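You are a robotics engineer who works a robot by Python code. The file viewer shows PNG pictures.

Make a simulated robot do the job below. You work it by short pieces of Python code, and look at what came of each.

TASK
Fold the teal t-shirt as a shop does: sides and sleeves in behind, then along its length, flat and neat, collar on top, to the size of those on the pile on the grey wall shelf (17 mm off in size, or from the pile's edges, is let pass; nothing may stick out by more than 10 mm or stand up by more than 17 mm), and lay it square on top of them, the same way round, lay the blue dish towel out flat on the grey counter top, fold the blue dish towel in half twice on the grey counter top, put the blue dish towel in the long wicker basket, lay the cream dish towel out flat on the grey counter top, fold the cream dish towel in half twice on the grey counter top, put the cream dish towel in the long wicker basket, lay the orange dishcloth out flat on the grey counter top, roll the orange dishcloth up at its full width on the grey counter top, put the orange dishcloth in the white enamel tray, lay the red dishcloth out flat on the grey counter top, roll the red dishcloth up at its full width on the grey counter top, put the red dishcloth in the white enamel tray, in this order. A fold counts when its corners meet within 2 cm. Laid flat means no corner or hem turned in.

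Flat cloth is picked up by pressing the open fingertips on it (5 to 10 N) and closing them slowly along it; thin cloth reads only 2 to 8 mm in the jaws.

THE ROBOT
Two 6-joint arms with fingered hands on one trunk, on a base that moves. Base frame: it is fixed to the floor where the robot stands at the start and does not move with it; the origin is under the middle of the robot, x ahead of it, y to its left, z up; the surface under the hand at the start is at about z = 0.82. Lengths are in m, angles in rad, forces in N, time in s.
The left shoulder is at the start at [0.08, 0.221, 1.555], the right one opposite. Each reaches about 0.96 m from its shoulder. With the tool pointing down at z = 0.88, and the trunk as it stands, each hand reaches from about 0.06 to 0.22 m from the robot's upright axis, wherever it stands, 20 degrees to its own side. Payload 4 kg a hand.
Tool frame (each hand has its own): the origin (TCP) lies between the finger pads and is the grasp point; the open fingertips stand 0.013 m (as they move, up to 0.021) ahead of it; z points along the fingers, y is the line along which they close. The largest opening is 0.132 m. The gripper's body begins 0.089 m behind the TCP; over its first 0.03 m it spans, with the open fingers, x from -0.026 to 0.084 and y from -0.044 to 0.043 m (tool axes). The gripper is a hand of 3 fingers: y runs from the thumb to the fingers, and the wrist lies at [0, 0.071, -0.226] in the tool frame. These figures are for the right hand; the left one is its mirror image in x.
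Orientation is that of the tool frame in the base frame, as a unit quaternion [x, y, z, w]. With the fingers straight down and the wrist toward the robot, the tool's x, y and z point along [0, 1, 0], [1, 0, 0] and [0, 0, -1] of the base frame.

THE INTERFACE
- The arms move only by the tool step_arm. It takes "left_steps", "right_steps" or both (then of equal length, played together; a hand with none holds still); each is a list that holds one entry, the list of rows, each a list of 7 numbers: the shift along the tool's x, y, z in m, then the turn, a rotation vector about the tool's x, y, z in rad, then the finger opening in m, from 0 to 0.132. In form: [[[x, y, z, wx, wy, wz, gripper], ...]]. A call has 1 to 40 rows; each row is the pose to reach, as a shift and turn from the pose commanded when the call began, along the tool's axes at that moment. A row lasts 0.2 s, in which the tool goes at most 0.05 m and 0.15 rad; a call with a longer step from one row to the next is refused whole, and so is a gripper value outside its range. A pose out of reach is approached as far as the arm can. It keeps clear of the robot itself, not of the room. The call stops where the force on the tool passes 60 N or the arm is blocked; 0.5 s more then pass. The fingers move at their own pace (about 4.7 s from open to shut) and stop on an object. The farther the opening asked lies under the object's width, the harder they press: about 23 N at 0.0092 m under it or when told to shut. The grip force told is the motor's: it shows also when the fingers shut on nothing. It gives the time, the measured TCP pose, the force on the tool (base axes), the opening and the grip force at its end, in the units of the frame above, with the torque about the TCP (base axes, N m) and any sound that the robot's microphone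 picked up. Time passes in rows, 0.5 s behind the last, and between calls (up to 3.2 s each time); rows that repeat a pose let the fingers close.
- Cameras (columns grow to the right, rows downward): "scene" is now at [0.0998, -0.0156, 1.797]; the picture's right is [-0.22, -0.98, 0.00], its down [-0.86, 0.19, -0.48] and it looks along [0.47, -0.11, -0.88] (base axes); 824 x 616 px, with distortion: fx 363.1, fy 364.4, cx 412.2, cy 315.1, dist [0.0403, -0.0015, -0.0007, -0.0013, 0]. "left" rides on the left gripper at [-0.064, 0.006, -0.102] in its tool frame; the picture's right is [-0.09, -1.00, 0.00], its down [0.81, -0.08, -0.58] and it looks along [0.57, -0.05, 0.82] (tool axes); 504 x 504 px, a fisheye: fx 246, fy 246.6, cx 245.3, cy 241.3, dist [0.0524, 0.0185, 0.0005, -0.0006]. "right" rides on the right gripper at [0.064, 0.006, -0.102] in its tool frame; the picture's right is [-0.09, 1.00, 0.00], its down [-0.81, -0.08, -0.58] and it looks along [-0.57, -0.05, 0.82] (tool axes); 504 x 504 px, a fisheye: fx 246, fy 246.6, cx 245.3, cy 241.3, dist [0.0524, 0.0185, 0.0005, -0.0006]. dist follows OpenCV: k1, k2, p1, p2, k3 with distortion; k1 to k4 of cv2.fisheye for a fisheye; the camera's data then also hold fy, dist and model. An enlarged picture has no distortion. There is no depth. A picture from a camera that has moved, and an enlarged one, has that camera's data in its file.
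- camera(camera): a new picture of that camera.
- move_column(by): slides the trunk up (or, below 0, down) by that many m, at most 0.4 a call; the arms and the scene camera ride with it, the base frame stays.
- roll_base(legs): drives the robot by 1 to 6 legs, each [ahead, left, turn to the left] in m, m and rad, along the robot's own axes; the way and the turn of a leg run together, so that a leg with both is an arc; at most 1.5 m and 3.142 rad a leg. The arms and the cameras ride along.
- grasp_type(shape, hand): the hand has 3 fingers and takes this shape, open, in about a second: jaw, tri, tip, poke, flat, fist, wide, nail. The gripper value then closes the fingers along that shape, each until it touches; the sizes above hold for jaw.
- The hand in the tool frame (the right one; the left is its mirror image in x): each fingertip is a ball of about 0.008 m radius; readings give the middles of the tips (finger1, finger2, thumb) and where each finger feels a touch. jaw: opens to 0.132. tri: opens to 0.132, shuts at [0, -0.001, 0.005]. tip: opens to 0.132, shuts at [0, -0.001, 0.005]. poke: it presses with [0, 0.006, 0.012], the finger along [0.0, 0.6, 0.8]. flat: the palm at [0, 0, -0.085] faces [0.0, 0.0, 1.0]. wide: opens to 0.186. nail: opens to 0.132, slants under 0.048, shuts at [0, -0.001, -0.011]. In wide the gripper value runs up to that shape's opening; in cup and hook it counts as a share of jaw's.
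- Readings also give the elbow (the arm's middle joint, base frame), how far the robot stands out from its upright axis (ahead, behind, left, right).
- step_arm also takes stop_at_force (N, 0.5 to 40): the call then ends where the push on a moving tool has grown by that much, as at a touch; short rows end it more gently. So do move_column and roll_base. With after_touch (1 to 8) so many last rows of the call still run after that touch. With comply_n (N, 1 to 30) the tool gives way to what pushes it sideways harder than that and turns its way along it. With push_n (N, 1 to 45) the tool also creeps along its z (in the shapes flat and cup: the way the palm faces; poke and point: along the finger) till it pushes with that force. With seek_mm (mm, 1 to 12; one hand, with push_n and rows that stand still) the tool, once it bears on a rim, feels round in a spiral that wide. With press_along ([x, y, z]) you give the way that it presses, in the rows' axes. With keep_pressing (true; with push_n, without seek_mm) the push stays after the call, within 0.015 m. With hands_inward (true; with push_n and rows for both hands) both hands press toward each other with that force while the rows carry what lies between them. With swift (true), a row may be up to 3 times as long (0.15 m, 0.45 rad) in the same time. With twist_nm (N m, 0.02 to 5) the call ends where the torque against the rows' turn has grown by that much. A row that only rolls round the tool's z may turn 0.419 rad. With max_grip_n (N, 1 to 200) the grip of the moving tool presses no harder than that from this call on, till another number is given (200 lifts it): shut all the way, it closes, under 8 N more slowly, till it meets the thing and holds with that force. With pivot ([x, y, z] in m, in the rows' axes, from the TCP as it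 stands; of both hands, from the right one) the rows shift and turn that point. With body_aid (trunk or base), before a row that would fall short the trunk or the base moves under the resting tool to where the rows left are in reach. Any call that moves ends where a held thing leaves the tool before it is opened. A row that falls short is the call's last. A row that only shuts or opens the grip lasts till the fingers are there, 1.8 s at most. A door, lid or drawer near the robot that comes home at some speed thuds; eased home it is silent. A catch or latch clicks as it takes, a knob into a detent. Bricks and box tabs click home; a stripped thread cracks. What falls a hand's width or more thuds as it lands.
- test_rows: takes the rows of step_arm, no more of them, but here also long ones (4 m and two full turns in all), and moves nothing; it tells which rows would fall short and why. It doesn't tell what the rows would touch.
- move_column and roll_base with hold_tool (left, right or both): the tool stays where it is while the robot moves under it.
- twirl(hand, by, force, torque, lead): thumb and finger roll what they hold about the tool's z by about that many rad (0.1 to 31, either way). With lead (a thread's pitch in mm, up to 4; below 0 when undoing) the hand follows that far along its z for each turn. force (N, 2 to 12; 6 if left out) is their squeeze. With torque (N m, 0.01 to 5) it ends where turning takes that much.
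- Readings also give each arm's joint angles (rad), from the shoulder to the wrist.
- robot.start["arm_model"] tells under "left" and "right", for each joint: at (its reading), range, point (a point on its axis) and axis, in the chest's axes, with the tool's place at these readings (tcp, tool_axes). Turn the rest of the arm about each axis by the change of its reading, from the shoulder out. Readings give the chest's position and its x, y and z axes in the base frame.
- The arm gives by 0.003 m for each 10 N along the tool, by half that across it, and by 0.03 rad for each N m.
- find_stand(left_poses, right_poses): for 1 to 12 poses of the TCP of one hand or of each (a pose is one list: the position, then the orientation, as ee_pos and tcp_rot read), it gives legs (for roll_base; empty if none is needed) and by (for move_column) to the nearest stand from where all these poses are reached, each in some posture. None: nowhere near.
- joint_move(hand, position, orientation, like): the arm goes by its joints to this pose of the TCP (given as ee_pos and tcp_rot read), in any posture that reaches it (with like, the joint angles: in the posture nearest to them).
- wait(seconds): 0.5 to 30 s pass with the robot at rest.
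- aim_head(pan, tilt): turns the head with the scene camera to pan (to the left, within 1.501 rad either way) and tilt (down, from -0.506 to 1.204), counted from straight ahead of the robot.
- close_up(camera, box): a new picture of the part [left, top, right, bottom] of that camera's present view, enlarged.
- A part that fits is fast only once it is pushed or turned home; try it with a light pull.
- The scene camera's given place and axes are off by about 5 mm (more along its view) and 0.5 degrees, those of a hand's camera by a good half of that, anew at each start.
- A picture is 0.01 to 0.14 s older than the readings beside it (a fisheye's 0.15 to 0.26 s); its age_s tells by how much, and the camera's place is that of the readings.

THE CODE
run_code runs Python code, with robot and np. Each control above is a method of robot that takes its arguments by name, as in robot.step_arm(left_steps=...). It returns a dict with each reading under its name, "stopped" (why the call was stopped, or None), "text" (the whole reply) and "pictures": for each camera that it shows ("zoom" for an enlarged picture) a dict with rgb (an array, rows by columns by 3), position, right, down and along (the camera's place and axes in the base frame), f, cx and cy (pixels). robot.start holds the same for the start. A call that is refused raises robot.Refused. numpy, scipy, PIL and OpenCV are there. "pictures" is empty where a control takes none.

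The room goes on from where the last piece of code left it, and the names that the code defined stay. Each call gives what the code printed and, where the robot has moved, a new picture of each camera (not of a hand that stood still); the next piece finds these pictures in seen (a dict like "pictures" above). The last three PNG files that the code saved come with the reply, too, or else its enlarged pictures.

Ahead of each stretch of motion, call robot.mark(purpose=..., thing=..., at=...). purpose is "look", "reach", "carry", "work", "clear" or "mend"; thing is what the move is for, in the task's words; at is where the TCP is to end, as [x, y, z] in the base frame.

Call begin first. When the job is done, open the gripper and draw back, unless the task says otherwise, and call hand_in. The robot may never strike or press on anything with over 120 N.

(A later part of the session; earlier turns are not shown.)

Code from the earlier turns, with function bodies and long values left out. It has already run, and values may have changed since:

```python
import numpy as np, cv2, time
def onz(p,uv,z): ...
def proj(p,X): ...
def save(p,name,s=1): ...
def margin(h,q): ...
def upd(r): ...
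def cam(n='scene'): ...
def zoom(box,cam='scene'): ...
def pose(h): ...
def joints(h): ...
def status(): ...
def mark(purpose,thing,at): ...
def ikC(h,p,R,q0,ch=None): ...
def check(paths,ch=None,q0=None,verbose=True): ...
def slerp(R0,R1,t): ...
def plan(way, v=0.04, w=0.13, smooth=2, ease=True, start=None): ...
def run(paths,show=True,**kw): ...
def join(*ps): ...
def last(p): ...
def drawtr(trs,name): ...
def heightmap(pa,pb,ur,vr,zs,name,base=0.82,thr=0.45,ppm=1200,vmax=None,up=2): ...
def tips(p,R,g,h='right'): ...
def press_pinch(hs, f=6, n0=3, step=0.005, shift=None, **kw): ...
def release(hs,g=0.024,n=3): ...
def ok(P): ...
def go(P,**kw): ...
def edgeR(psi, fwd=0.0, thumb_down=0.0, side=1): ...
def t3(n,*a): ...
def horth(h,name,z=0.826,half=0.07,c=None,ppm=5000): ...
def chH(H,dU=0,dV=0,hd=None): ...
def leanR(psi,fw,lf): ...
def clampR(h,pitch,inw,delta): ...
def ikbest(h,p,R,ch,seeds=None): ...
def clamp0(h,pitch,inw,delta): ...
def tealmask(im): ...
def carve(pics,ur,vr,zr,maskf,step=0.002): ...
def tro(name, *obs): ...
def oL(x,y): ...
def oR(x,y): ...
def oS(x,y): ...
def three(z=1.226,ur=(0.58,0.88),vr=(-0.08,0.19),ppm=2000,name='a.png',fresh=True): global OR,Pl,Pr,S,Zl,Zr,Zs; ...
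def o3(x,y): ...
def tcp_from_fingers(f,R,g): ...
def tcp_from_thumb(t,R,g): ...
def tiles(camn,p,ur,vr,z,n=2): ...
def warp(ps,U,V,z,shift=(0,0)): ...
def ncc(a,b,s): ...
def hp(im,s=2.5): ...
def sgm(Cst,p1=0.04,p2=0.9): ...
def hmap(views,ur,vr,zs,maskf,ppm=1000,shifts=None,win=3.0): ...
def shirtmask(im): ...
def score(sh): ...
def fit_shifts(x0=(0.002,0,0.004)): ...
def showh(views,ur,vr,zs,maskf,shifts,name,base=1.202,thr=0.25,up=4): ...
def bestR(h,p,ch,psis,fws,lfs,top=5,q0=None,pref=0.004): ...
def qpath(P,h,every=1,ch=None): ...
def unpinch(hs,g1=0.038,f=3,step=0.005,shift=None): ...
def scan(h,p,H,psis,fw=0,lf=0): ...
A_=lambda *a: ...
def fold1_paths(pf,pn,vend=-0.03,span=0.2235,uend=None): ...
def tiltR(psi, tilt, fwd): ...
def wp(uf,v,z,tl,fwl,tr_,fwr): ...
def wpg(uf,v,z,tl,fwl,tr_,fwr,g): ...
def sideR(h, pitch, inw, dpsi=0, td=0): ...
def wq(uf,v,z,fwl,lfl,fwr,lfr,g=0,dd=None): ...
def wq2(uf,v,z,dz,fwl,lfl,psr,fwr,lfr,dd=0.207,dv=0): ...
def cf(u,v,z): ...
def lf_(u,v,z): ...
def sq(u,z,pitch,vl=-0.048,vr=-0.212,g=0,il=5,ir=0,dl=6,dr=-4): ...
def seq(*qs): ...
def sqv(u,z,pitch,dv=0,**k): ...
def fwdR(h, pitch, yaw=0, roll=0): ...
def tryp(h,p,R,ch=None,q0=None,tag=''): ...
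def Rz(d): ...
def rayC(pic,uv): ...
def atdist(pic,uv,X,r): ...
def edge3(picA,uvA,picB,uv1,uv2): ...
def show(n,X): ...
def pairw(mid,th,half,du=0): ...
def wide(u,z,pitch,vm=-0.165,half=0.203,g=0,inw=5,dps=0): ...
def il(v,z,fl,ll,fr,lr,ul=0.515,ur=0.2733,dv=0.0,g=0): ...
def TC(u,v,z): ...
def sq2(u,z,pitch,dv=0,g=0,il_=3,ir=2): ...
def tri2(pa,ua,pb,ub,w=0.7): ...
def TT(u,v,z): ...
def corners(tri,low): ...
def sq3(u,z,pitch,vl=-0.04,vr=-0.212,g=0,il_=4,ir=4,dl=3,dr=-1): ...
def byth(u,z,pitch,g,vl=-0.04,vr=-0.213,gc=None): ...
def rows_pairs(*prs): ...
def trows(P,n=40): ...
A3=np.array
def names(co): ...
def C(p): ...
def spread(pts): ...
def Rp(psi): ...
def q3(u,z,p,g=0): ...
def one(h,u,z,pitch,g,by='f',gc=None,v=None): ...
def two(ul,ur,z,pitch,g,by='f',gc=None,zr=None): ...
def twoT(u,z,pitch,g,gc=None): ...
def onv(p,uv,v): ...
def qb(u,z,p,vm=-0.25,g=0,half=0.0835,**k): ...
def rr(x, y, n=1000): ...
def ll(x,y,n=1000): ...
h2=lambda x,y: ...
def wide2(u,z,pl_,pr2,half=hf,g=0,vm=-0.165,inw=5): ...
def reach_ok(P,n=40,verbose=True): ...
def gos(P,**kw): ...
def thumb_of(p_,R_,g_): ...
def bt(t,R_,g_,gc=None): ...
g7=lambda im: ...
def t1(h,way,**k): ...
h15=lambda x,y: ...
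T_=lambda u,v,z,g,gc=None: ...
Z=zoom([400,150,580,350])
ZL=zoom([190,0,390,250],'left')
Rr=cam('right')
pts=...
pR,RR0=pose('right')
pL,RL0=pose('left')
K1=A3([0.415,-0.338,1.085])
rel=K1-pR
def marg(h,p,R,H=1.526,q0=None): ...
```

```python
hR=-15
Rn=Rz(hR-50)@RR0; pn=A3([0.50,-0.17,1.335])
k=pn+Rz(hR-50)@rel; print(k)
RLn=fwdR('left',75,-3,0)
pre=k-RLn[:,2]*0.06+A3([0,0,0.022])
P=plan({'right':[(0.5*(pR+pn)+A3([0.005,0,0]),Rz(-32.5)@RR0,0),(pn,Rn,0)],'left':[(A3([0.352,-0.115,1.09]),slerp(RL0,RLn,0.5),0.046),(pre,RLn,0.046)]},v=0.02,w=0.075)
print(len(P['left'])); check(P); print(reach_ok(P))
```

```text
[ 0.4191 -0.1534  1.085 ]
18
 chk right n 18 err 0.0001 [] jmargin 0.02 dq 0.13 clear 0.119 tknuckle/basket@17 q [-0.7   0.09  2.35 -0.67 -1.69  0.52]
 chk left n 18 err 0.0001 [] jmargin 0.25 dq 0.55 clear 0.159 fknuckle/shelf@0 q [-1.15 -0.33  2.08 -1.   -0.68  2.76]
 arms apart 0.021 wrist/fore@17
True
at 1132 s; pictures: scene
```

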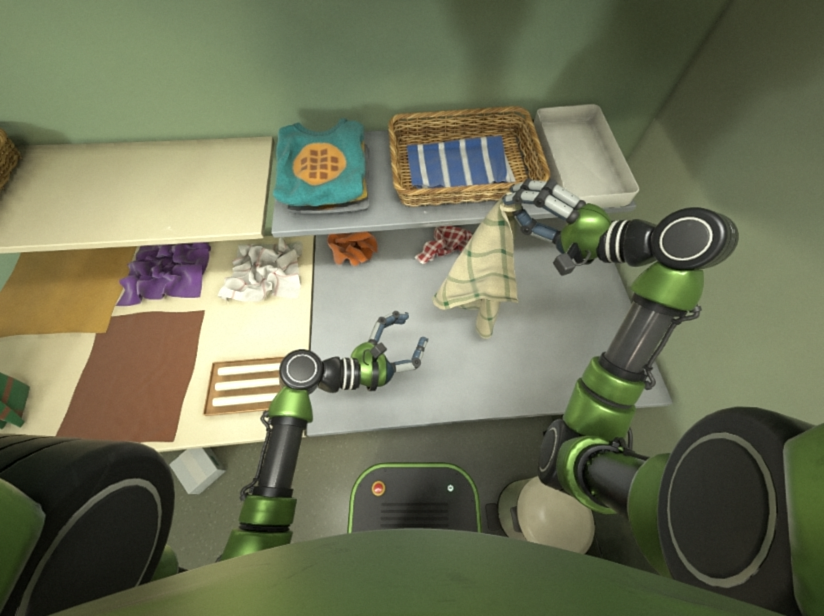

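```python
import io, contextlib
def chk(P,**kw):
    s=io.StringIO()
    with contextlib.redirect_stdout(s): check(P,**kw)
    return s.getvalue()
print([ (j['range']) for j in robot.start['arm_model']['right']['joints']] if 'joints' in robot.start['arm_model']['right'] else robot.start['arm_model']['right'].keys())
for hR,vR,uR in [(-25,-0.24,0.5),(-35,-0.28,0.5),(-45,-0.33,0.5),(-35,-0.2,0.5),(-50,-0.25,0.5),(-50,-0.4,0.5),(-20,-0.3,0.51)]:
    Rn=Rz(hR-50)@RR0; pn=A3([uR,vR,1.335]); k=pn+Rz(hR-50)@rel
    RLn=fwdR('left',75,-(hR+15),0); pre=k-RLn[:,2]*0.05+A3([0,0,0.022])
    P=plan({'right':[(A3([0.505,-0.16,1.335]),Rz(-50)@RR0,0),(pn,Rn,0)],'left':[(A3([0.33,-0.08,1.08]),slerp(RL0,RLn,0.5),0.046),(pre,RLn,0.046)]},v=0.02,w=0.075)
    print(hR,vR,np.round(k,3)); print(chk(P))
```

```text
dict_keys(['at', 'range', 'point', 'axis', 'slides', 'tcp', 'tool_axes'])
-25 -0.24 [ 0.423 -0.21   1.085]
 chk right n 21 err 0.0001 [] jmargin 0.04 dq 0.14 clear 0.116 tknuckle/basket@13 q [-0.59  0.07  2.37 -0.71 -1.72  0.55]
 chk left n 21 err 0.0001 [] jmargin 0.42 dq 0.48 clear 0.159 fknuckle/shelf@0 q [-1.02 -0.31  2.05 -0.54 -0.43  2.29]
 arms apart 0.039 wrist/fore@20

-35 -0.28 [ 0.43  -0.237  1.085]
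 chk right n 22 err 0.0000 [] jmargin 0.04 dq 0.14 clear 0.116 tknuckle/basket@21 q [-0.55  0.11  2.32 -0.8  -1.77  0.62]
 chk left n 22 err 0.0001 [] jmargin 0.43 dq 0.23 clear 0.159 fknuckle/shelf@0 q [-0.9  -0.3   2.04  0.2  -0.38  1.54]
 arms apart 0.049 hand/fore@21

-45 -0.33 [ 0.438 -0.275  1.085]
 chk right n 25 err 0.0001 [] jmargin 0.04 dq 0.14 clear 0.113 tknuckle/basket@24 q [-0.46  0.14  2.28 -0.86 -1.81  0.67]
 chk left n 25 err 0.0001 [] jmargin 0.44 dq 0.10 clear 0.151 fknuckle/shelf@24 q [-0.79 -0.23  1.99  0.76 -0.53  0.98]
 arms apart 0.053 cam/fore@24

-35 -0.2 [ 0.43  -0.157  1.085]
 chk right n 22 err 0.0001 [] jmargin 0.04 dq 0.14 clear 0.116 tknuckle/basket@21 q [-0.74  0.2   2.19 -0.92 -1.85  0.74]
 chk left n 22 err 0.0001 [] jmargin 0.40 dq 0.15 clear 0.159 fknuckle/shelf@0 q [-0.68 -0.47  2.16  0.74 -0.43  0.99]
 arms apart 0.054 cam/fore@21

-50 -0.25 [ 0.443 -0.19   1.085]
 chk right n 26 err 0.0001 [] jmargin 0.04 dq 0.14 clear 0.112 tknuckle/basket@25 q [-0.67  0.27  2.1  -1.02 -1.94  0.84]
 chk left n 26 err 0.0001 [] jmargin 0.44 dq 0.04 clear 0.137 fknuckle/shelf@25 q [-0.45 -0.37  2.09  1.16 -0.86  0.56]
 arms apart 0.055 cam/fore@25

-50 -0.4 [ 0.443 -0.34   1.085]
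 chk right n 26 err 0.0000 [] jmargin 0.04 dq 0.14 clear 0.112 tknuckle/basket@25 q [-0.29  0.14  2.28 -0.8  -1.77  0.63]
 chk left n 26 err 0.0001 [] jmargin 0.45 dq 0.09 clear 0.138 fknuckle/shelf@25 q [-0.83 -0.09  1.86  0.81 -0.57  0.93]
 arms apart 0.051 hand/fore@25

-20 -0.3 [ 0.431 -0.276  1.085]
 chk right n 24 err 0.0000 [] jmargin 0.04 dq 0.14 clear 0.110 tknuckle/basket@23 q [-0.35  0.01  2.45 -0.47 -1.62  0.37]
 chk left n 24 err 0.0001 [] jmargin 0.42 dq 0.46 clear 0.159 fknuckle/shelf@0 q [-1.14 -0.09  1.85 -0.84 -0.58  2.58]
 arms apart 0.002 wrist/fore@23
at 1132 s; pictures: none, as the robot has not moved
```

```python
for hR,vR,vm_ in [(-45,-0.31,-0.26),(-50,-0.30,-0.25),(-45,-0.36,-0.29),(-55,-0.36,-0.29)]:
    Rn=Rz(hR-50)@RR0; pn=A3([0.505,vR,1.335]); k=pn+Rz(hR-50)@rel
    RLn=fwdR('left',75,-(hR+17),0); pre=k-RLn[:,2]*0.055+A3([0,0,0.022])
    P=plan({'right':[(A3([0.50,vm_,1.335]),Rz(-50)@RR0,0),(pn,Rn,0)],'left':[(A3([0.345,-0.14,1.09]),slerp(RL0,RLn,0.5),0.046),(pre,RLn,0.046)]},v=0.02,w=0.075)
    print(hR,vR,np.round(k,3),np.round(pre,3)); print(chk(P,ch=chH(1.582)))
```

```text
-45 -0.31 [ 0.443 -0.255  1.085] [ 0.396 -0.23   1.121]
 chk right n 25 err 0.0001 [] jmargin 0.11 dq 0.15 clear 0.109 tknuckle/basket@24 q [-0.51  0.07  2.16 -0.86 -1.72  0.84]
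 chk left n 25 err 0.0001 [] jmargin 0.64 dq 0.19 clear 0.153 fknuckle/shelf@24 q [-0.77 -0.27  1.86  0.99 -0.4   0.72]
 arms apart 0.071 cam/fore@24

-50 -0.3 [ 0.448 -0.24   1.085] [ 0.404 -0.211  1.121]
 chk right n 26 err 0.0001 [] jmargin 0.11 dq 0.14 clear 0.107 tknuckle/basket@25 q [-0.55  0.13  2.09 -0.92 -1.79  0.91]
 chk left n 26 err 0.0001 [] jmargin 0.64 dq 0.19 clear 0.140 fknuckle/shelf@25 q [-0.63 -0.29  1.88  1.19 -0.61  0.5 ]
 arms apart 0.071 cam/fore@25

-45 -0.36 [ 0.443 -0.305  1.085] [ 0.396 -0.28   1.121]
 chk right n 25 err 0.0001 [] jmargin 0.11 dq 0.15 clear 0.109 tknuckle/basket@24 q [-0.38  0.03  2.22 -0.78 -1.64  0.76]
 chk left n 25 err 0.0001 [] jmargin 0.64 dq 0.19 clear 0.153 fknuckle/shelf@24 q [-0.88 -0.17  1.77  0.79 -0.33  0.93]
 arms apart 0.070 wrist/fore@24

-55 -0.36 [ 0.454 -0.295  1.085] [ 0.412 -0.263  1.121]
 chk right n 27 err 0.0001 [] jmargin 0.11 dq 0.15 clear 0.106 tknuckle/basket@26 q [-0.42  0.12  2.11 -0.9  -1.76  0.89]
 chk left n 27 err 0.0001 [] jmargin 0.65 dq 0.19 clear 0.126 fknuckle/shelf@26 q [-0.68 -0.17  1.78  1.19 -0.65  0.5 ]
 arms apart 0.071 cam/fore@26
at 1132 s; pictures: none, as the robot has not moved
```

```python
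hR=-50
Rn=Rz(hR-50)@RR0; pn=A3([0.505,-0.30,1.335]); k=pn+Rz(hR-50)@rel
RLn=fwdR('left',75,33,0); pre=k-RLn[:,2]*0.07+A3([0,0,0.022])
mark('reach','cream dish towel',pre)
upd(robot.move_column(by=0.056,hold_tool='both')); status()
P=plan({'right':[(A3([0.50,-0.25,1.335]),Rz(-50)@RR0,0),(pn,Rn,0)],'left':[(A3([0.35,-0.14,1.09]),slerp(RL0,RLn,0.5),0.046),(pre,RLn,0.046)]},v=0.02,w=0.07)
gos(P)
```

```text
left [ 0.3756 -0.1009  1.0698] psi 39 z [ 0.66 -0.73 -0.21] F [-0.7 -2.4 -0.4] w 0.0451 g 0.2 q [-0.08 -0.39  1.83  1.27 -1.35 -0.13]
right [ 0.4644 -0.2718  1.3339] psi -130 z [0.64 0.76 0.06] F [0.7 1.3 2.8] w 0.0 g 8.7 q [ 0.38  0.02  2.24  0.94 -1.81 -0.89]
chest [-0.0404 -0.0683  1.5791] hd -5.1 t 1133.5 stopped None
 chk right n 27 err 0.0001 [] jmargin 0.11 dq 0.11 clear 0.107 tknuckle/basket@26 q [-0.55  0.13  2.1  -0.92 -1.79  0.91]
 chk left n 27 err 0.0001 [] jmargin 0.63 dq 0.04 clear 0.152 fknuckle/shelf@26 q [-0.64 -0.33  1.93  1.17 -0.6   0.52]
 arms apart 0.063 cam/fore@26
left [ 0.3909 -0.2023  1.126 ] psi 57 z [ 0.81 -0.53 -0.26] F [-0.9 -1.7 -0.3] w 0.0451 g 0.0 q [-0.64 -0.34  1.94  1.17 -0.61  0.52]
right [ 0.504  -0.3     1.3361] psi 130 z [ 0.64 -0.77  0.05] F [-3.1  2.  -3.7] w 0.0 g 9.2 q [-0.56  0.13  2.11 -0.93 -1.8   0.9 ]
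chest [-0.0399 -0.0675  1.579 ] hd -5.1 t 1140.4 stopped None
at 1140 s; pictures: scene, right, left
```

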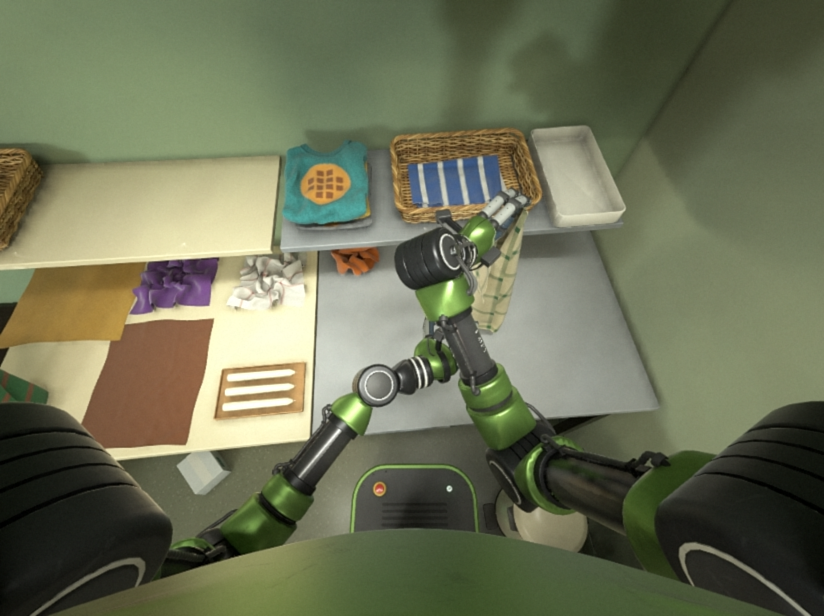

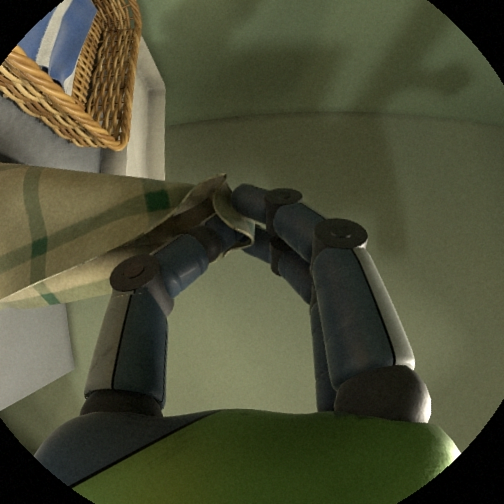

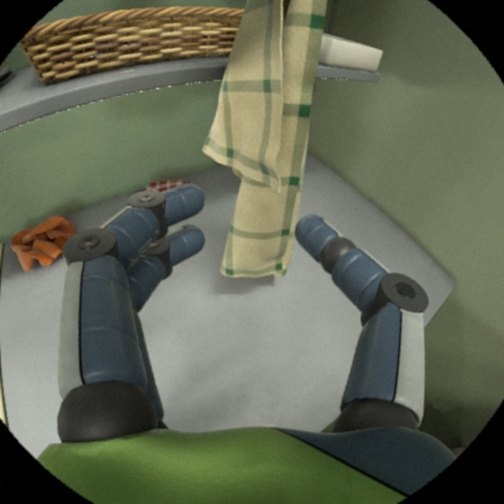

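```python
Lc=cam('left'); ZL1=zoom([180,40,340,210],'left'); save(ZL1['rgb'],'zl.png')
pR,RR1=pose('right')
P0={'K1':[0.415,-0.338,1.085],'x1':[0.4336,-0.2986,1.1612],'x2':[0.4196,-0.3133,1.0936],'x3':[0.4461,-0.2564,1.0713],'x4':[0.4389,-0.1873,1.0546],'x5':[0.4414,-0.2348,1.1411]}
for k_,v_ in P0.items():
    X=pR+Rz(-100)@(A3(v_)-A3([0.4642,-0.2717,1.335])); print(k_,np.round(X,3),np.round(proj(ZL1,X),0))
S=cam(); Z=zoom([420,190,560,350]); save(Z['rgb'],'z.png')
```

```text
K1 [ 0.447 -0.24   1.086] [203. 484.]
x1 [ 0.483 -0.265  1.162] [232. 194.]
x2 [ 0.471 -0.249  1.095] [191. 421.]
x3 [ 0.522 -0.285  1.072] [198. 384.]
x4 [ 0.592 -0.29   1.056] [140. 347.]
x5 [ 0.544 -0.284  1.142] [180. 199.]
at 1141 s; pictures: zl.png, z.png
```

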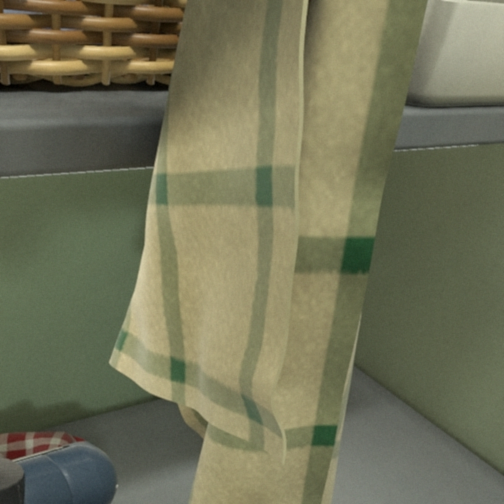

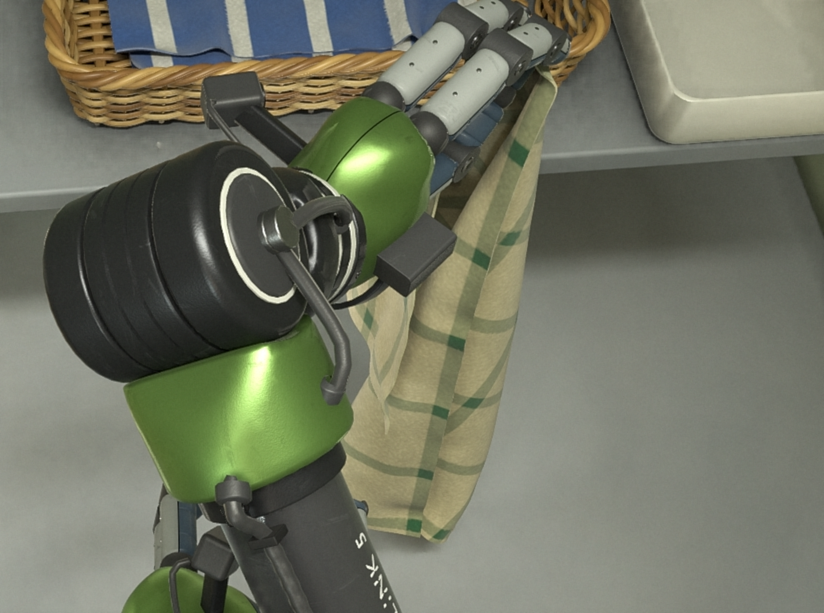

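```python
X,e=tri2(ZL1,(284,457),Z,(388,434)); print(X,e, np.linalg.norm(X-pR))
X1,e=tri2(ZL1,(264,186),Z,(370,321)); print(X1,e)
K1=X
pL,RL=pose('left'); print(RL.T@(K1-pL))
ZL2=zoom([245,130,305,200],'left'); save(ZL2['rgb'],'zl2.png')
Z2=zoom([470,255,520,315]); save(Z2['rgb'],'z2.png')
```

```text
[ 0.4456 -0.2745  1.0877] 0.001823866005089022 0.256453995101708
[ 0.4676 -0.2602  1.1701] 0.012116910995477775
[ 0.0149 -0.0302  0.0923]
at 1141 s; pictures: zl2.png, z2.png
```

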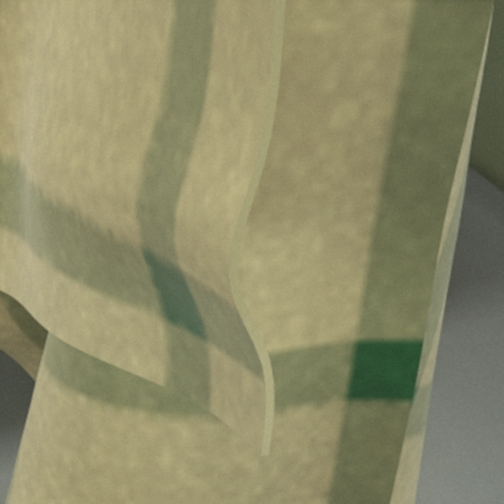

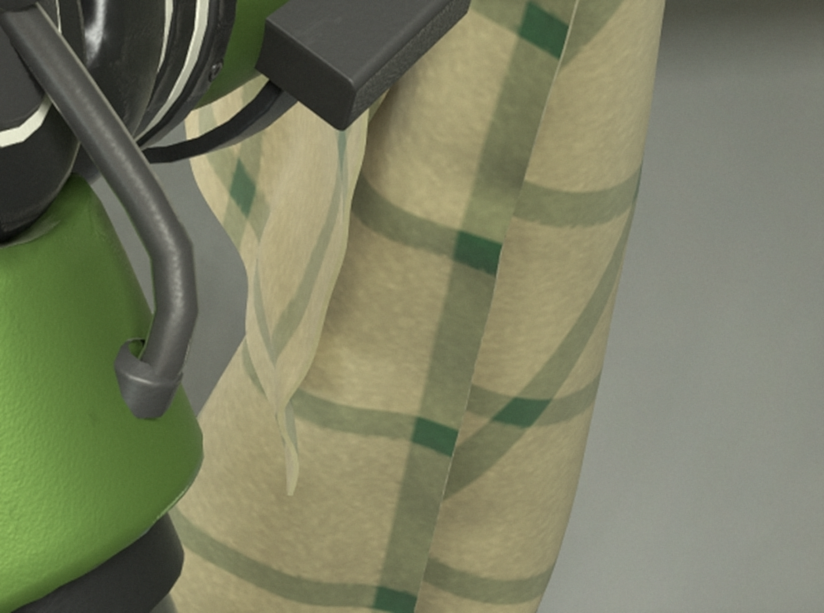

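```python
K1,e=tri2(ZL2,(267,456),Z2,(291,495)); print(K1,e)
x2,e=tri2(ZL2,(172,292),Z2,(272,366)); print(x2,e,np.linalg.norm(x2-K1))
x3,e=tri2(ZL1,(177,369),Z2,(241,189)); print(x3,e,np.linalg.norm(x3-x2))
eb,e=tri2(ZL2,(268,378),Z2,(288,420)); print(eb,e)
x1,e=tri2(ZL1,(264,186),Z2,(343,140)); print(x1,e,np.linalg.norm(x1-x2))
for X in (K1,x2,x3,x1): print(np.round(RL.T@(X-pL),4))
```

```text
[ 0.4464 -0.2753  1.0836] 0.003850627160107913
[ 0.4736 -0.2762  1.0921] 0.00692628485626757 0.028567160563945242
[ 0.5371 -0.2812  1.0733] 0.0023817504877471627 0.06635971054225352
[ 0.4563 -0.2787  1.0901] 0.012288415088549593
[ 0.4896 -0.2809  1.1618] 0.003117892146694331 0.07171207746654672
[ 0.0186 -0.0304  0.0944]
[ 0.0044 -0.0162  0.1147]
[0.0082 0.0146 0.1734]
[-0.0671 -0.0111  0.1121]
at 1141 s; pictures: none, as the robot has not moved
```

```python
for a,b in [((358,253),(478,253)),((358,253),(545,28)),((324,435),(436,436)),((324,435),(478,253))]:
    X,e=tri2(ZL1,a,Z2,b); print(np.round(X,3),round(e,4))
RLc=fwdR('left',78,16,0)
cp=A3([0.469,-0.2775,1.1035]); tc=cp-RLc[:,2]*0.005
pre=tc-RLc[:,2]*0.045
P=plan({'left':[(pre,RLc,0.04),(tc,RLc,0.036)]},v=0.014,w=0.08)
print(len(P['left'])); print(chk({**P,'right':[(pR,RR1,0)]*len(P['left'])}))
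```

```text
[ 0.468 -0.308  1.147] 0.003
[ 0.517 -0.35   1.129] 0.0318
[ 0.464 -0.314  1.074] 0.0038
[ 0.505 -0.349  1.044] 0.0372
11
 chk left n 11 err 0.0001 [] jmargin 0.64 dq 0.41 clear 0.102 fknuckle/shelf@10 q [-0.85 -0.04  1.57  0.4  -0.13  1.31]
 chk right n 11 err 0.0000 [] jmargin 0.21 dq 0.01 clear 0.109 tknuckle/basket@0 q [-0.55  0.14  2.1  -0.92 -1.8   0.9 ]
 arms apart 0.046 wrist/fore@6
at 1141 s; pictures: none, as the robot has not moved
```

```python
RLc=fwdR('left',76,24,0)
cp=A3([0.469,-0.2755,1.1035]); tc=cp-RLc[:,2]*0.005
dirn=A3([0.97,-0.10,-0.2]); pre=tc-dirn*0.042
P=plan({'left':[(pre,RLc,0.028)]},v=0.014,w=0.08)
print(chk({**P,'right':[(pR,RR1,0)]*len(P['left'])}))
mark('reach','cream dish towel',tc)
gos(P)
Lc=cam('left'); ZL=zoom([170,110,350,290],'left'); save(ZL['rgb'],'zl.png')
S=cam(); Z2=zoom([455,250,525,320]); save(Z2['rgb'],'z2.png')
for X in tips(*pose('left'),0.028)+[K1,cp]: print(np.round(X,3),np.round(proj(ZL,X)),np.round(proj(Z2,X)))
```

```text
chk left n 8 err 0.0001 [] jmargin 0.64 dq 0.08 clear 0.132 fknuckle/shelf@7 q [-0.84 -0.14  1.72  0.8  -0.28  0.91]
 chk right n 8 err 0.0000 [] jmargin 0.21 dq 0.01 clear 0.109 tknuckle/basket@0 q [-0.55  0.14  2.1  -0.92 -1.8   0.9 ]
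 arms apart 0.052 wrist/fore@7

 chk left n 8 err 0.0001 [] jmargin 0.64 dq 0.08 clear 0.132 fknuckle/shelf@7 q [-0.84 -0.14  1.72  0.8  -0.28  0.91]
 arms apart 0.052 wrist/fore@7
left [ 0.424  -0.2695  1.1128] psi 66 z [ 0.89 -0.39 -0.25] F [-1.  -1.6  0.1] w 0.0262 g 0.2 q [-0.84 -0.15  1.73  0.77 -0.28  0.94]
right [ 0.5038 -0.3005  1.3361] psi 130 z [ 0.64 -0.77  0.05] F [-2.9  1.8 -3.5] w 0.0 g 9.4 q [-0.56  0.13  2.11 -0.93 -1.81  0.9 ]
chest [-0.0397 -0.068   1.579 ] hd -5.1 t 1143.0 stopped None
[ 0.435 -0.25   1.1  ] [ 99. 372.] [280. 494.]
[ 0.44  -0.253  1.123] [ 97. 270.] [299. 430.]
[ 0.418 -0.292  1.112] [318. 344.] [463. 515.]
[ 0.446 -0.275  1.084] [184. 358.] [357. 477.]
[ 0.469 -0.276  1.104] [157. 242.] [356. 364.]
at 1143 s; pictures: scene, left, zl.png, z2.png
```

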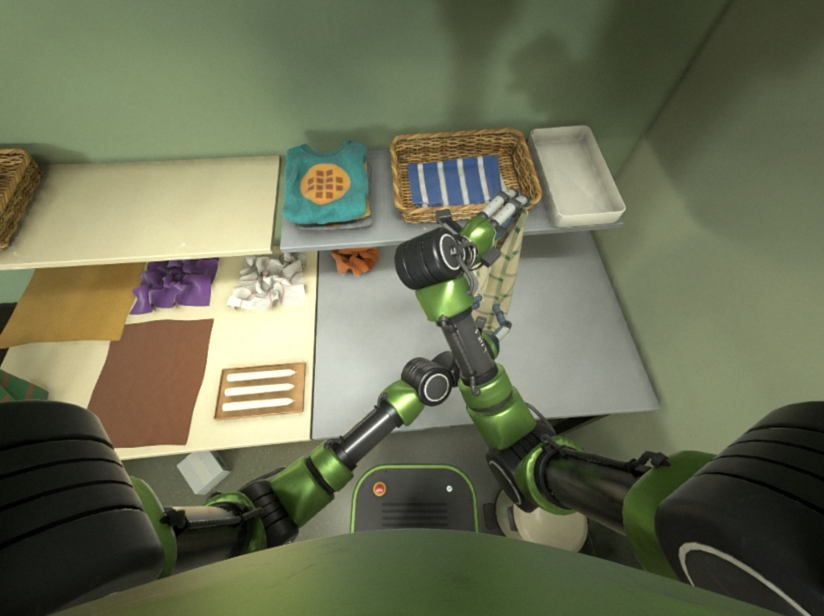

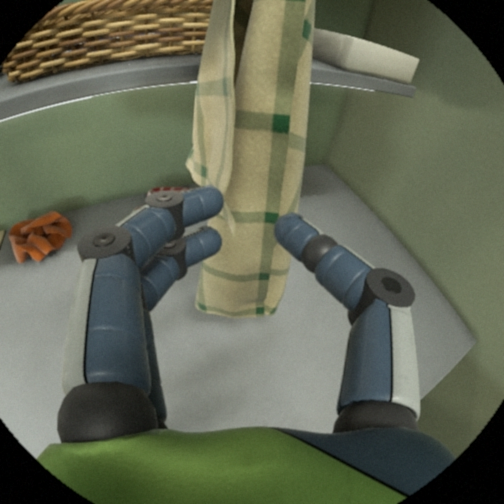

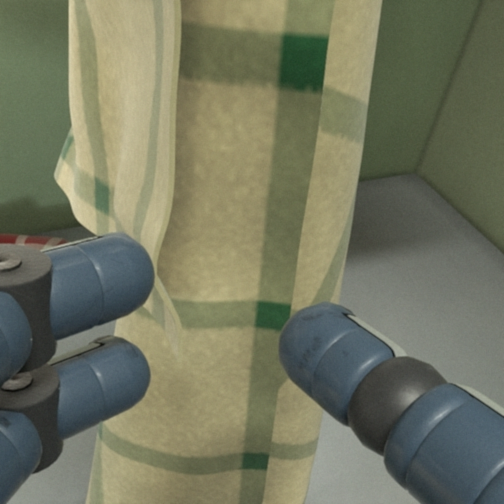

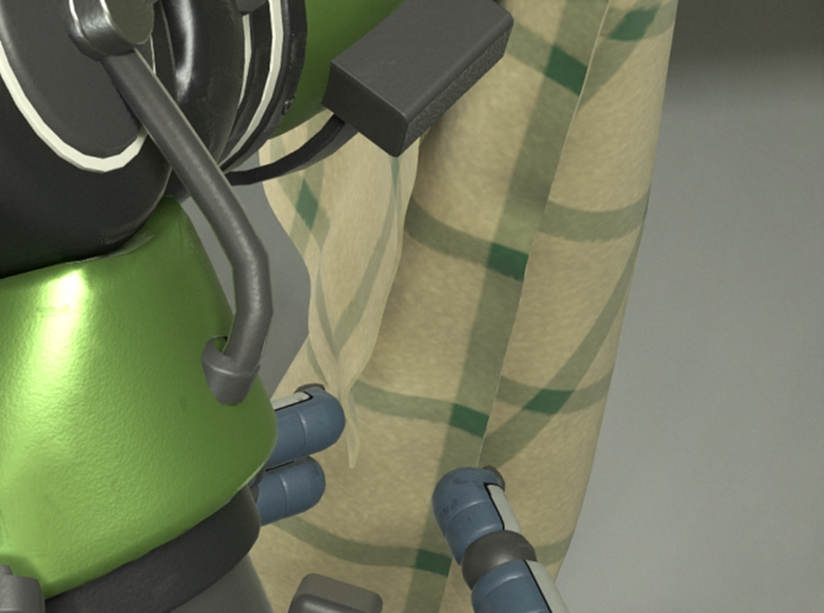

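```python
P=plan({'left':[(tc,RLc,0.028)]},v=0.012,w=0.08)
P['left']+=[(tc,RLc,0.018),(tc,RLc,0.0),(tc,RLc,0.0),(tc,RLc,0.0)]
run(P)
Lc=cam('left'); ZL=zoom([170,110,350,290],'left'); save(ZL['rgb'],'zl.png')
S=cam(); Z2=zoom([455,250,525,320]); save(Z2['rgb'],'z2.png')
```

```text
left [ 0.4644 -0.2742  1.1043] psi 66 z [ 0.89 -0.39 -0.25] F [-1.2 -2.   0. ] w 0.0069 g 9.6 q [-0.76 -0.07  1.63  1.   -0.33  0.7 ]
right [ 0.5038 -0.3006  1.336 ] psi 130 z [ 0.64 -0.77  0.05] F [-3.   1.5 -3.5] w 0.0 g 9.0 q [-0.56  0.13  2.11 -0.93 -1.81  0.9 ]
chest [-0.0395 -0.0681  1.579 ] hd -5.1 t 1146.4 stopped None
at 1147 s; pictures: scene, left, zl.png, z2.png
```

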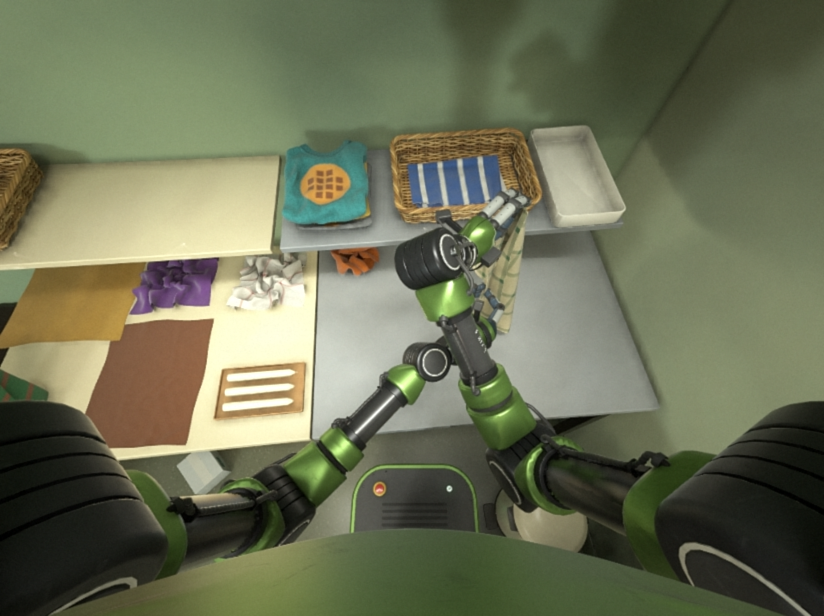

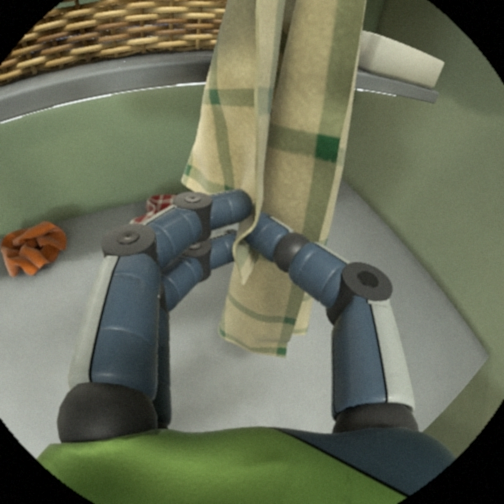

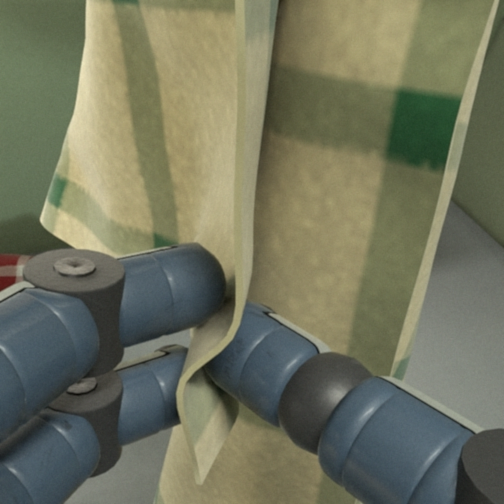

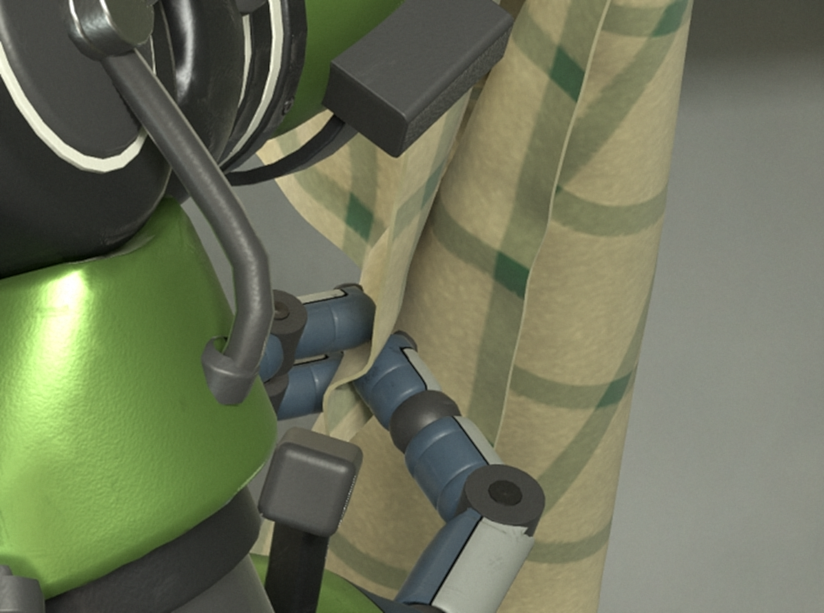

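```python
pR,RR1=pose('right'); pL,RL=pose('left')
vm=-0.125
Q=wide(0.515,1.315,82,vm=vm,half=0.121,inw=5)
pLe,RLe,_=Q['left']; pRe,RRe,_=Q['right']
pLe=A3(pLe); pRe=A3(pRe)
WL=[];WR=[]
for s,ph in [(0.25,28),(0.5,48),(0.75,69),(1,90)]:
    sr=min(1,s*1.25)
    pr_=pR+(pRe-pR)*s; Rr_=slerp(RR1,RRe,sr)
    du=-0.04*(1-s); d=np.sqrt(0.24**2-du**2)
    pl_=pr_+A3([du,d*np.sin(np.radians(ph)),-d*np.cos(np.radians(ph))])
    if s==1: pl_=pLe
    WL.append((pl_,slerp(RL,RLe,s),0)); WR.append((pr_,Rr_,0))
P=plan({'left':WL,'right':WR},v=0.022,w=0.08)
print([round(float(np.linalg.norm(a[0]-b[0])),3) for a,b in zip(P['left'],P['right'])])
print(chk(P)); print(reach_ok(P))
```

```text
[0.236, 0.235, 0.234, 0.235, 0.237, 0.238, 0.238, 0.236, 0.236, 0.238, 0.238, 0.237, 0.236, 0.236, 0.237, 0.238, 0.238, 0.237, 0.237, 0.239, 0.241, 0.242]
 chk left n 22 err 0.0001 [] jmargin 0.14 dq 0.11 clear 0.080 fknuckle/shelf@9 q [-0.4  -0.08  2.43 -0.26 -1.65  0.29]
 chk right n 22 err 0.0001 [] jmargin 0.14 dq 0.07 clear 0.109 tknuckle/basket@0 q [-0.19 -0.06  2.41  0.   -1.62  0.02]
 arms apart 0.062 cam/palm@3

True
at 1149 s; pictures: scene, left
```

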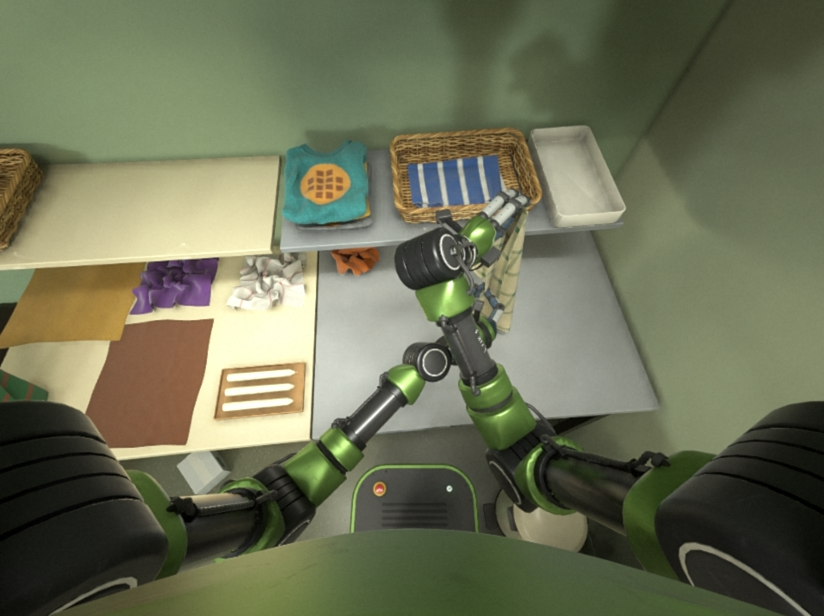

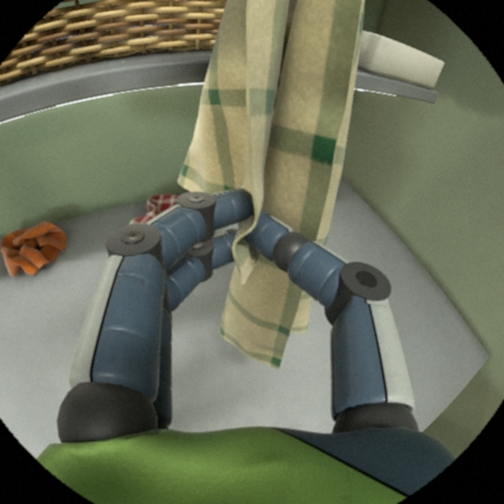

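```python
mark('work','cream dish towel',pLe)
run(P)
S=cam(); Z=zoom([340,160,540,380]); save(Z['rgb'],'z.png')
```

```text
left [ 0.5144 -0.0034  1.3148] psi 0 z [ 0.99 -0.08 -0.13] F [-0.7 -0.9  0.2] w 0.0019 g 8.5 q [-0.4  -0.09  2.44 -0.26 -1.64  0.3 ]
right [ 0.5149 -0.2463  1.3151] psi 5 z [ 0.99  0.09 -0.13] F [-1.2  0.7 -0.9] w 0.0 g 9.2 q [-0.2  -0.07  2.42 -0.01 -1.61  0.02]
chest [-0.0399 -0.068   1.579 ] hd -5.1 t 1154.4 stopped None
at 1155 s; pictures: scene, right, left, z.png
```

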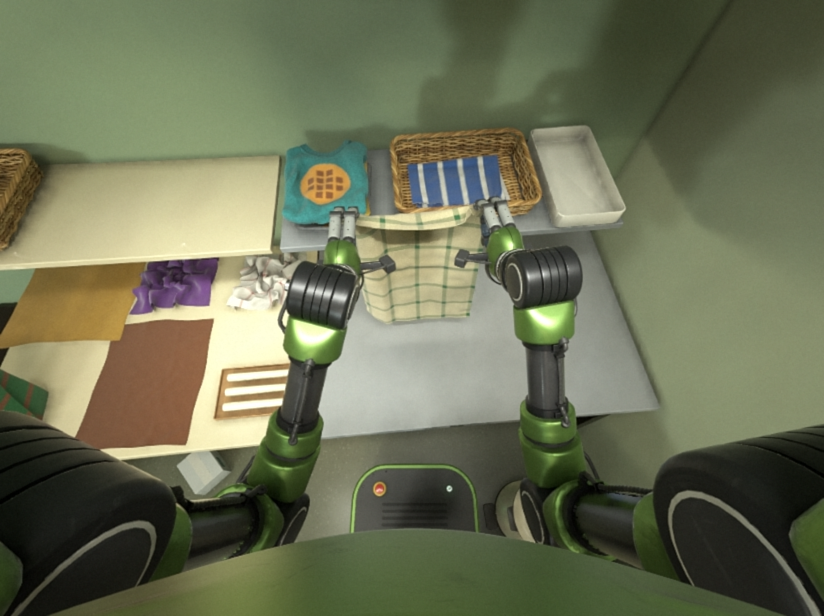

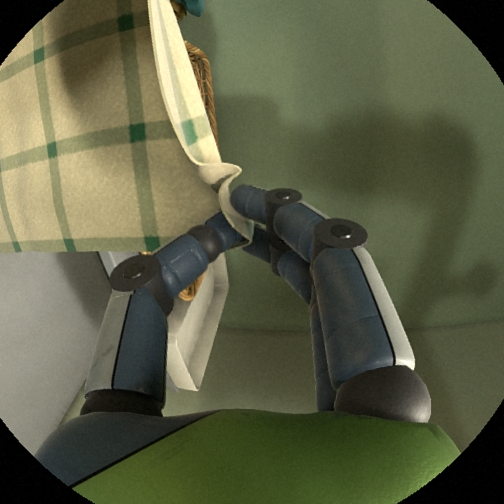

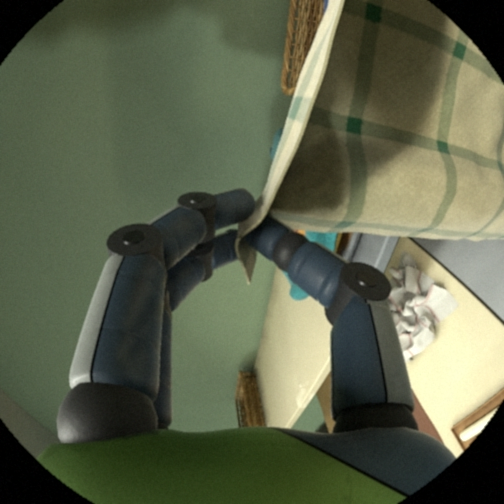

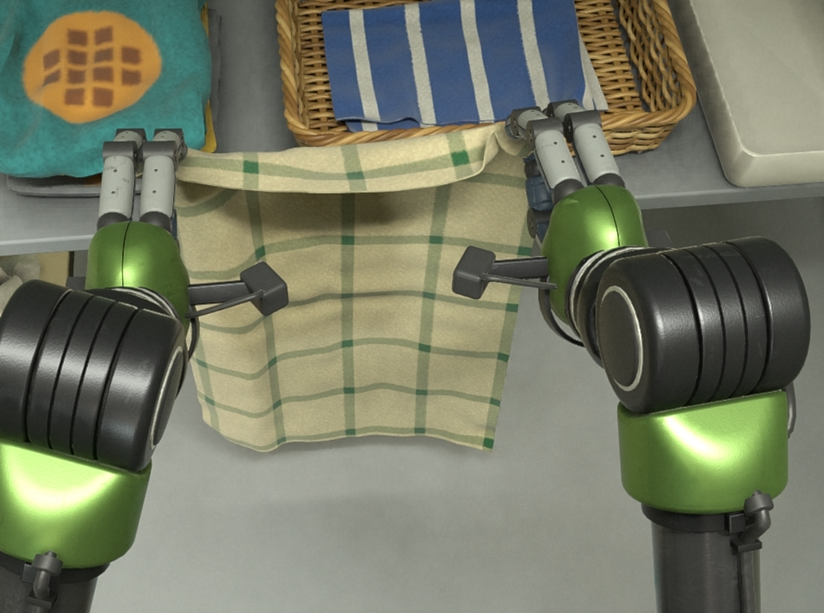

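```python
for uv in [(251,167),(353,166),(460,158)]: print(np.round(onz(Z,uv,1.31),4))
Zb=zoom([375,275,485,335]); save(Zb['rgb'],'zb.png')
Rr=cam('right'); ZR=zoom([150,110,310,270],'right'); save(ZR['rgb'],'zr.png')
Lc=cam('left'); ZL=zoom([180,140,340,300],'left'); save(ZL['rgb'],'zl.png')
for uv in [(492,450),(278,448),(204,420),(350,436)]: print([np.round(onz(Z,uv,z),3) for z in (0.88,0.90)])
```

```text
[ 0.5138 -0.0619  1.31  ]
[ 0.5087 -0.1278  1.31  ]
[ 0.5091 -0.1977  1.31  ]
[array([ 0.503, -0.276,  0.88 ]), array([ 0.493, -0.272,  0.9  ])]
[array([ 0.524, -0.058,  0.88 ]), array([ 0.514, -0.058,  0.9  ])]
[array([0.564, 0.017, 0.88 ]), array([0.553, 0.015, 0.9  ])]
[array([ 0.532, -0.133,  0.88 ]), array([ 0.521, -0.132,  0.9  ])]
at 1157 s; pictures: zb.png, zr.png, zl.png
```

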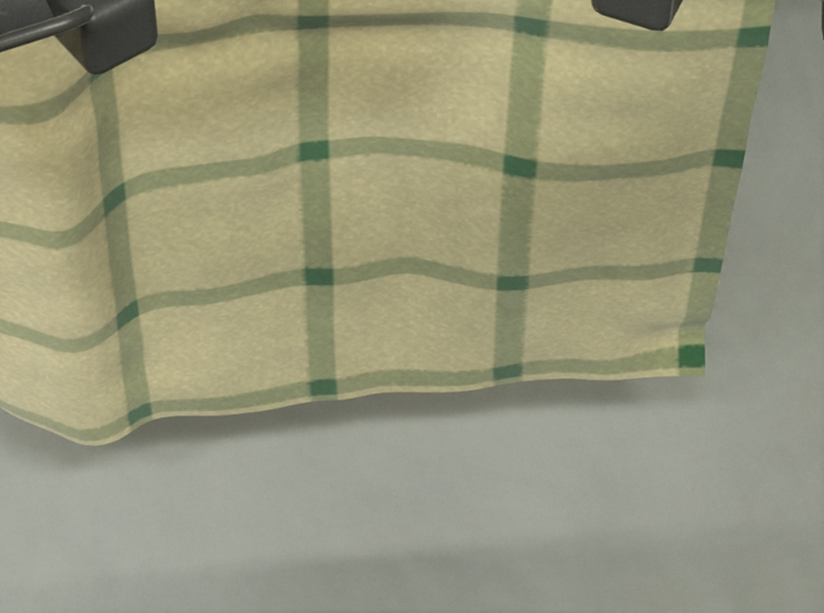

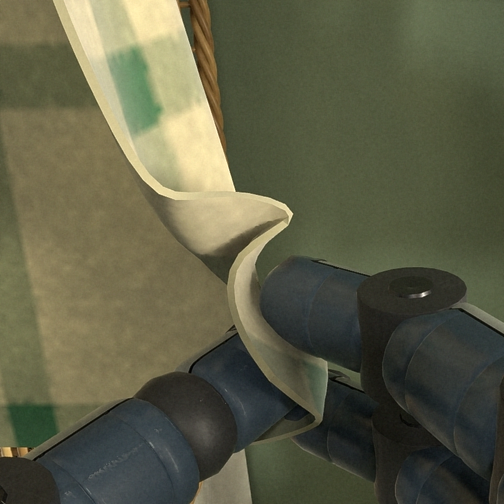

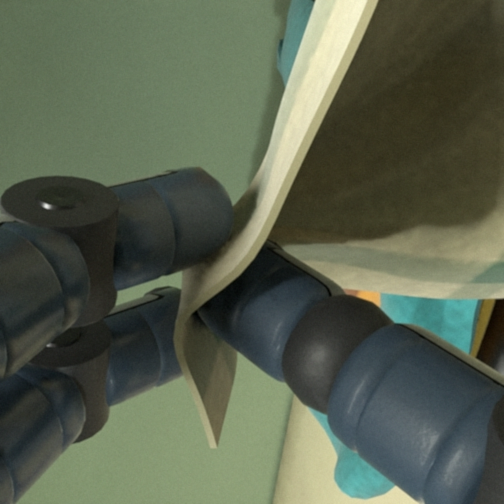

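```python
hf=0.126
def W(u,z,p,g=0,inw=5,vm_=None,half=None): return wide(u,z,p,vm=vm if vm_ is None else vm_,half=hf if half is None else half,g=g,inw=inw)
P1=plan(seq(W(0.547,1.285,82),W(0.54,1.26,81),W(0.495,1.235,78),W(0.45,1.20,72)),v=0.018,w=0.08)
print(chk(P1),reach_ok(P1))
P2=plan(seq(W(0.38,1.13,58),W(0.31,1.055,40),W(0.275,1.01,28)),v=0.02,w=0.08,start=last(P1))
P3=plan(seq(W(0.33,1.0,22),W(0.41,0.955,14),W(0.47,0.895,8),W(0.505,0.845,4)),v=0.02,w=0.08,start=last(P2))
PP=join(P1,P2,P3); print(chk(PP),reach_ok(PP))
```

```text
chk left n 12 err 0.0001 [] jmargin 0.15 dq 0.05 clear 0.068 tknuckle/shelf@4 q [-0.46 -0.32  2.38 -0.22 -1.54  0.43]
 chk right n 12 err 0.0001 [] jmargin 0.18 dq 0.05 clear 0.068 tknuckle/shelf@4 q [-0.19 -0.31  2.36  0.02 -1.5   0.02]
 arms apart 0.087 cam/cam@0
 True
left hand would fall short: row 30, 31, 32, 33 (row 30: joint 5 at its end (1 is at the shoulder); short by 0.019 m and 0.035 rad; the last pose is in reach with the trunk moved by -0.05 m; with body_aid the robot looks for a place from which the rows are in reach)
right hand would fall short: row 27, 28, 29, 30, 31, 32, 33, 34,
 chk left n 44 err 0.0137 [31, 32, 33, 34, 35, 43] jmargin 0.00 dq 0.29 clear -0.004 wrist/shelf@40 q [-0.15  0.73  0.15  0.21 -1.48  0.12]
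 chk right n 44 err 0.0327 [29, 30, 31, 32, 33, 34, 35, 36, 42, 43] jmargin 0.00 dq 0.38 clear -0.004 wrist/shelf@40 q [-0.13  0.61  0.43  0.09 -1.67 -0.01]
 arms apart 0.087 cam/cam@0
 False
at 1157 s; pictures: scene
```

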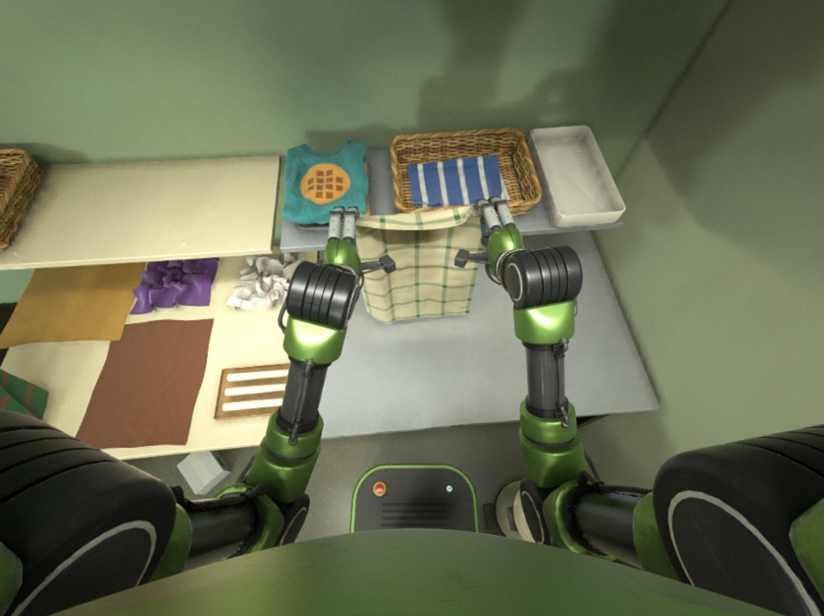

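```python
def feas(u,z,H,ps=range(0,80,5),**k):
    ok_=[]
    for p in ps:
        Q=W(u,z,p,**k); good=True
        for h in Q:
            q0=np.array([-0.3,-0.2,1.9,0,-1.5,0.1])
            r=ikC(h,A3(Q[h][0]),Q[h][1],q0,chH(H))
            if r[1]>0.001 or margin(h,r[0])<0.04: good=False
        if good: ok_.append(p)
    return (ok_[0],ok_[-1]) if ok_ else None
for u,z in [(0.38,1.13),(0.31,1.055),(0.275,1.01),(0.33,1.0),(0.41,0.955),(0.47,0.895),(0.505,0.845)]:
    print(u,z,[(H,feas(u,z,H)) for H in (1.579,1.53,1.49,1.45)])
```

```text
Traceback (most recent call last):
  File "code491", line 12, in <module>
    print(u,z,[(H,feas(u,z,H)) for H in (1.579,1.53,1.49,1.45)])
                  ~~~~^^^^^^^
  File "code491", line 7, in feas
    r=ikC(h,A3(Q[h][0]),Q[h][1],q0,chH(H))
IndexError: index 6 is out of bounds for axis 0 with size 6
at 1157 s; pictures: none, as the robot has not moved
```

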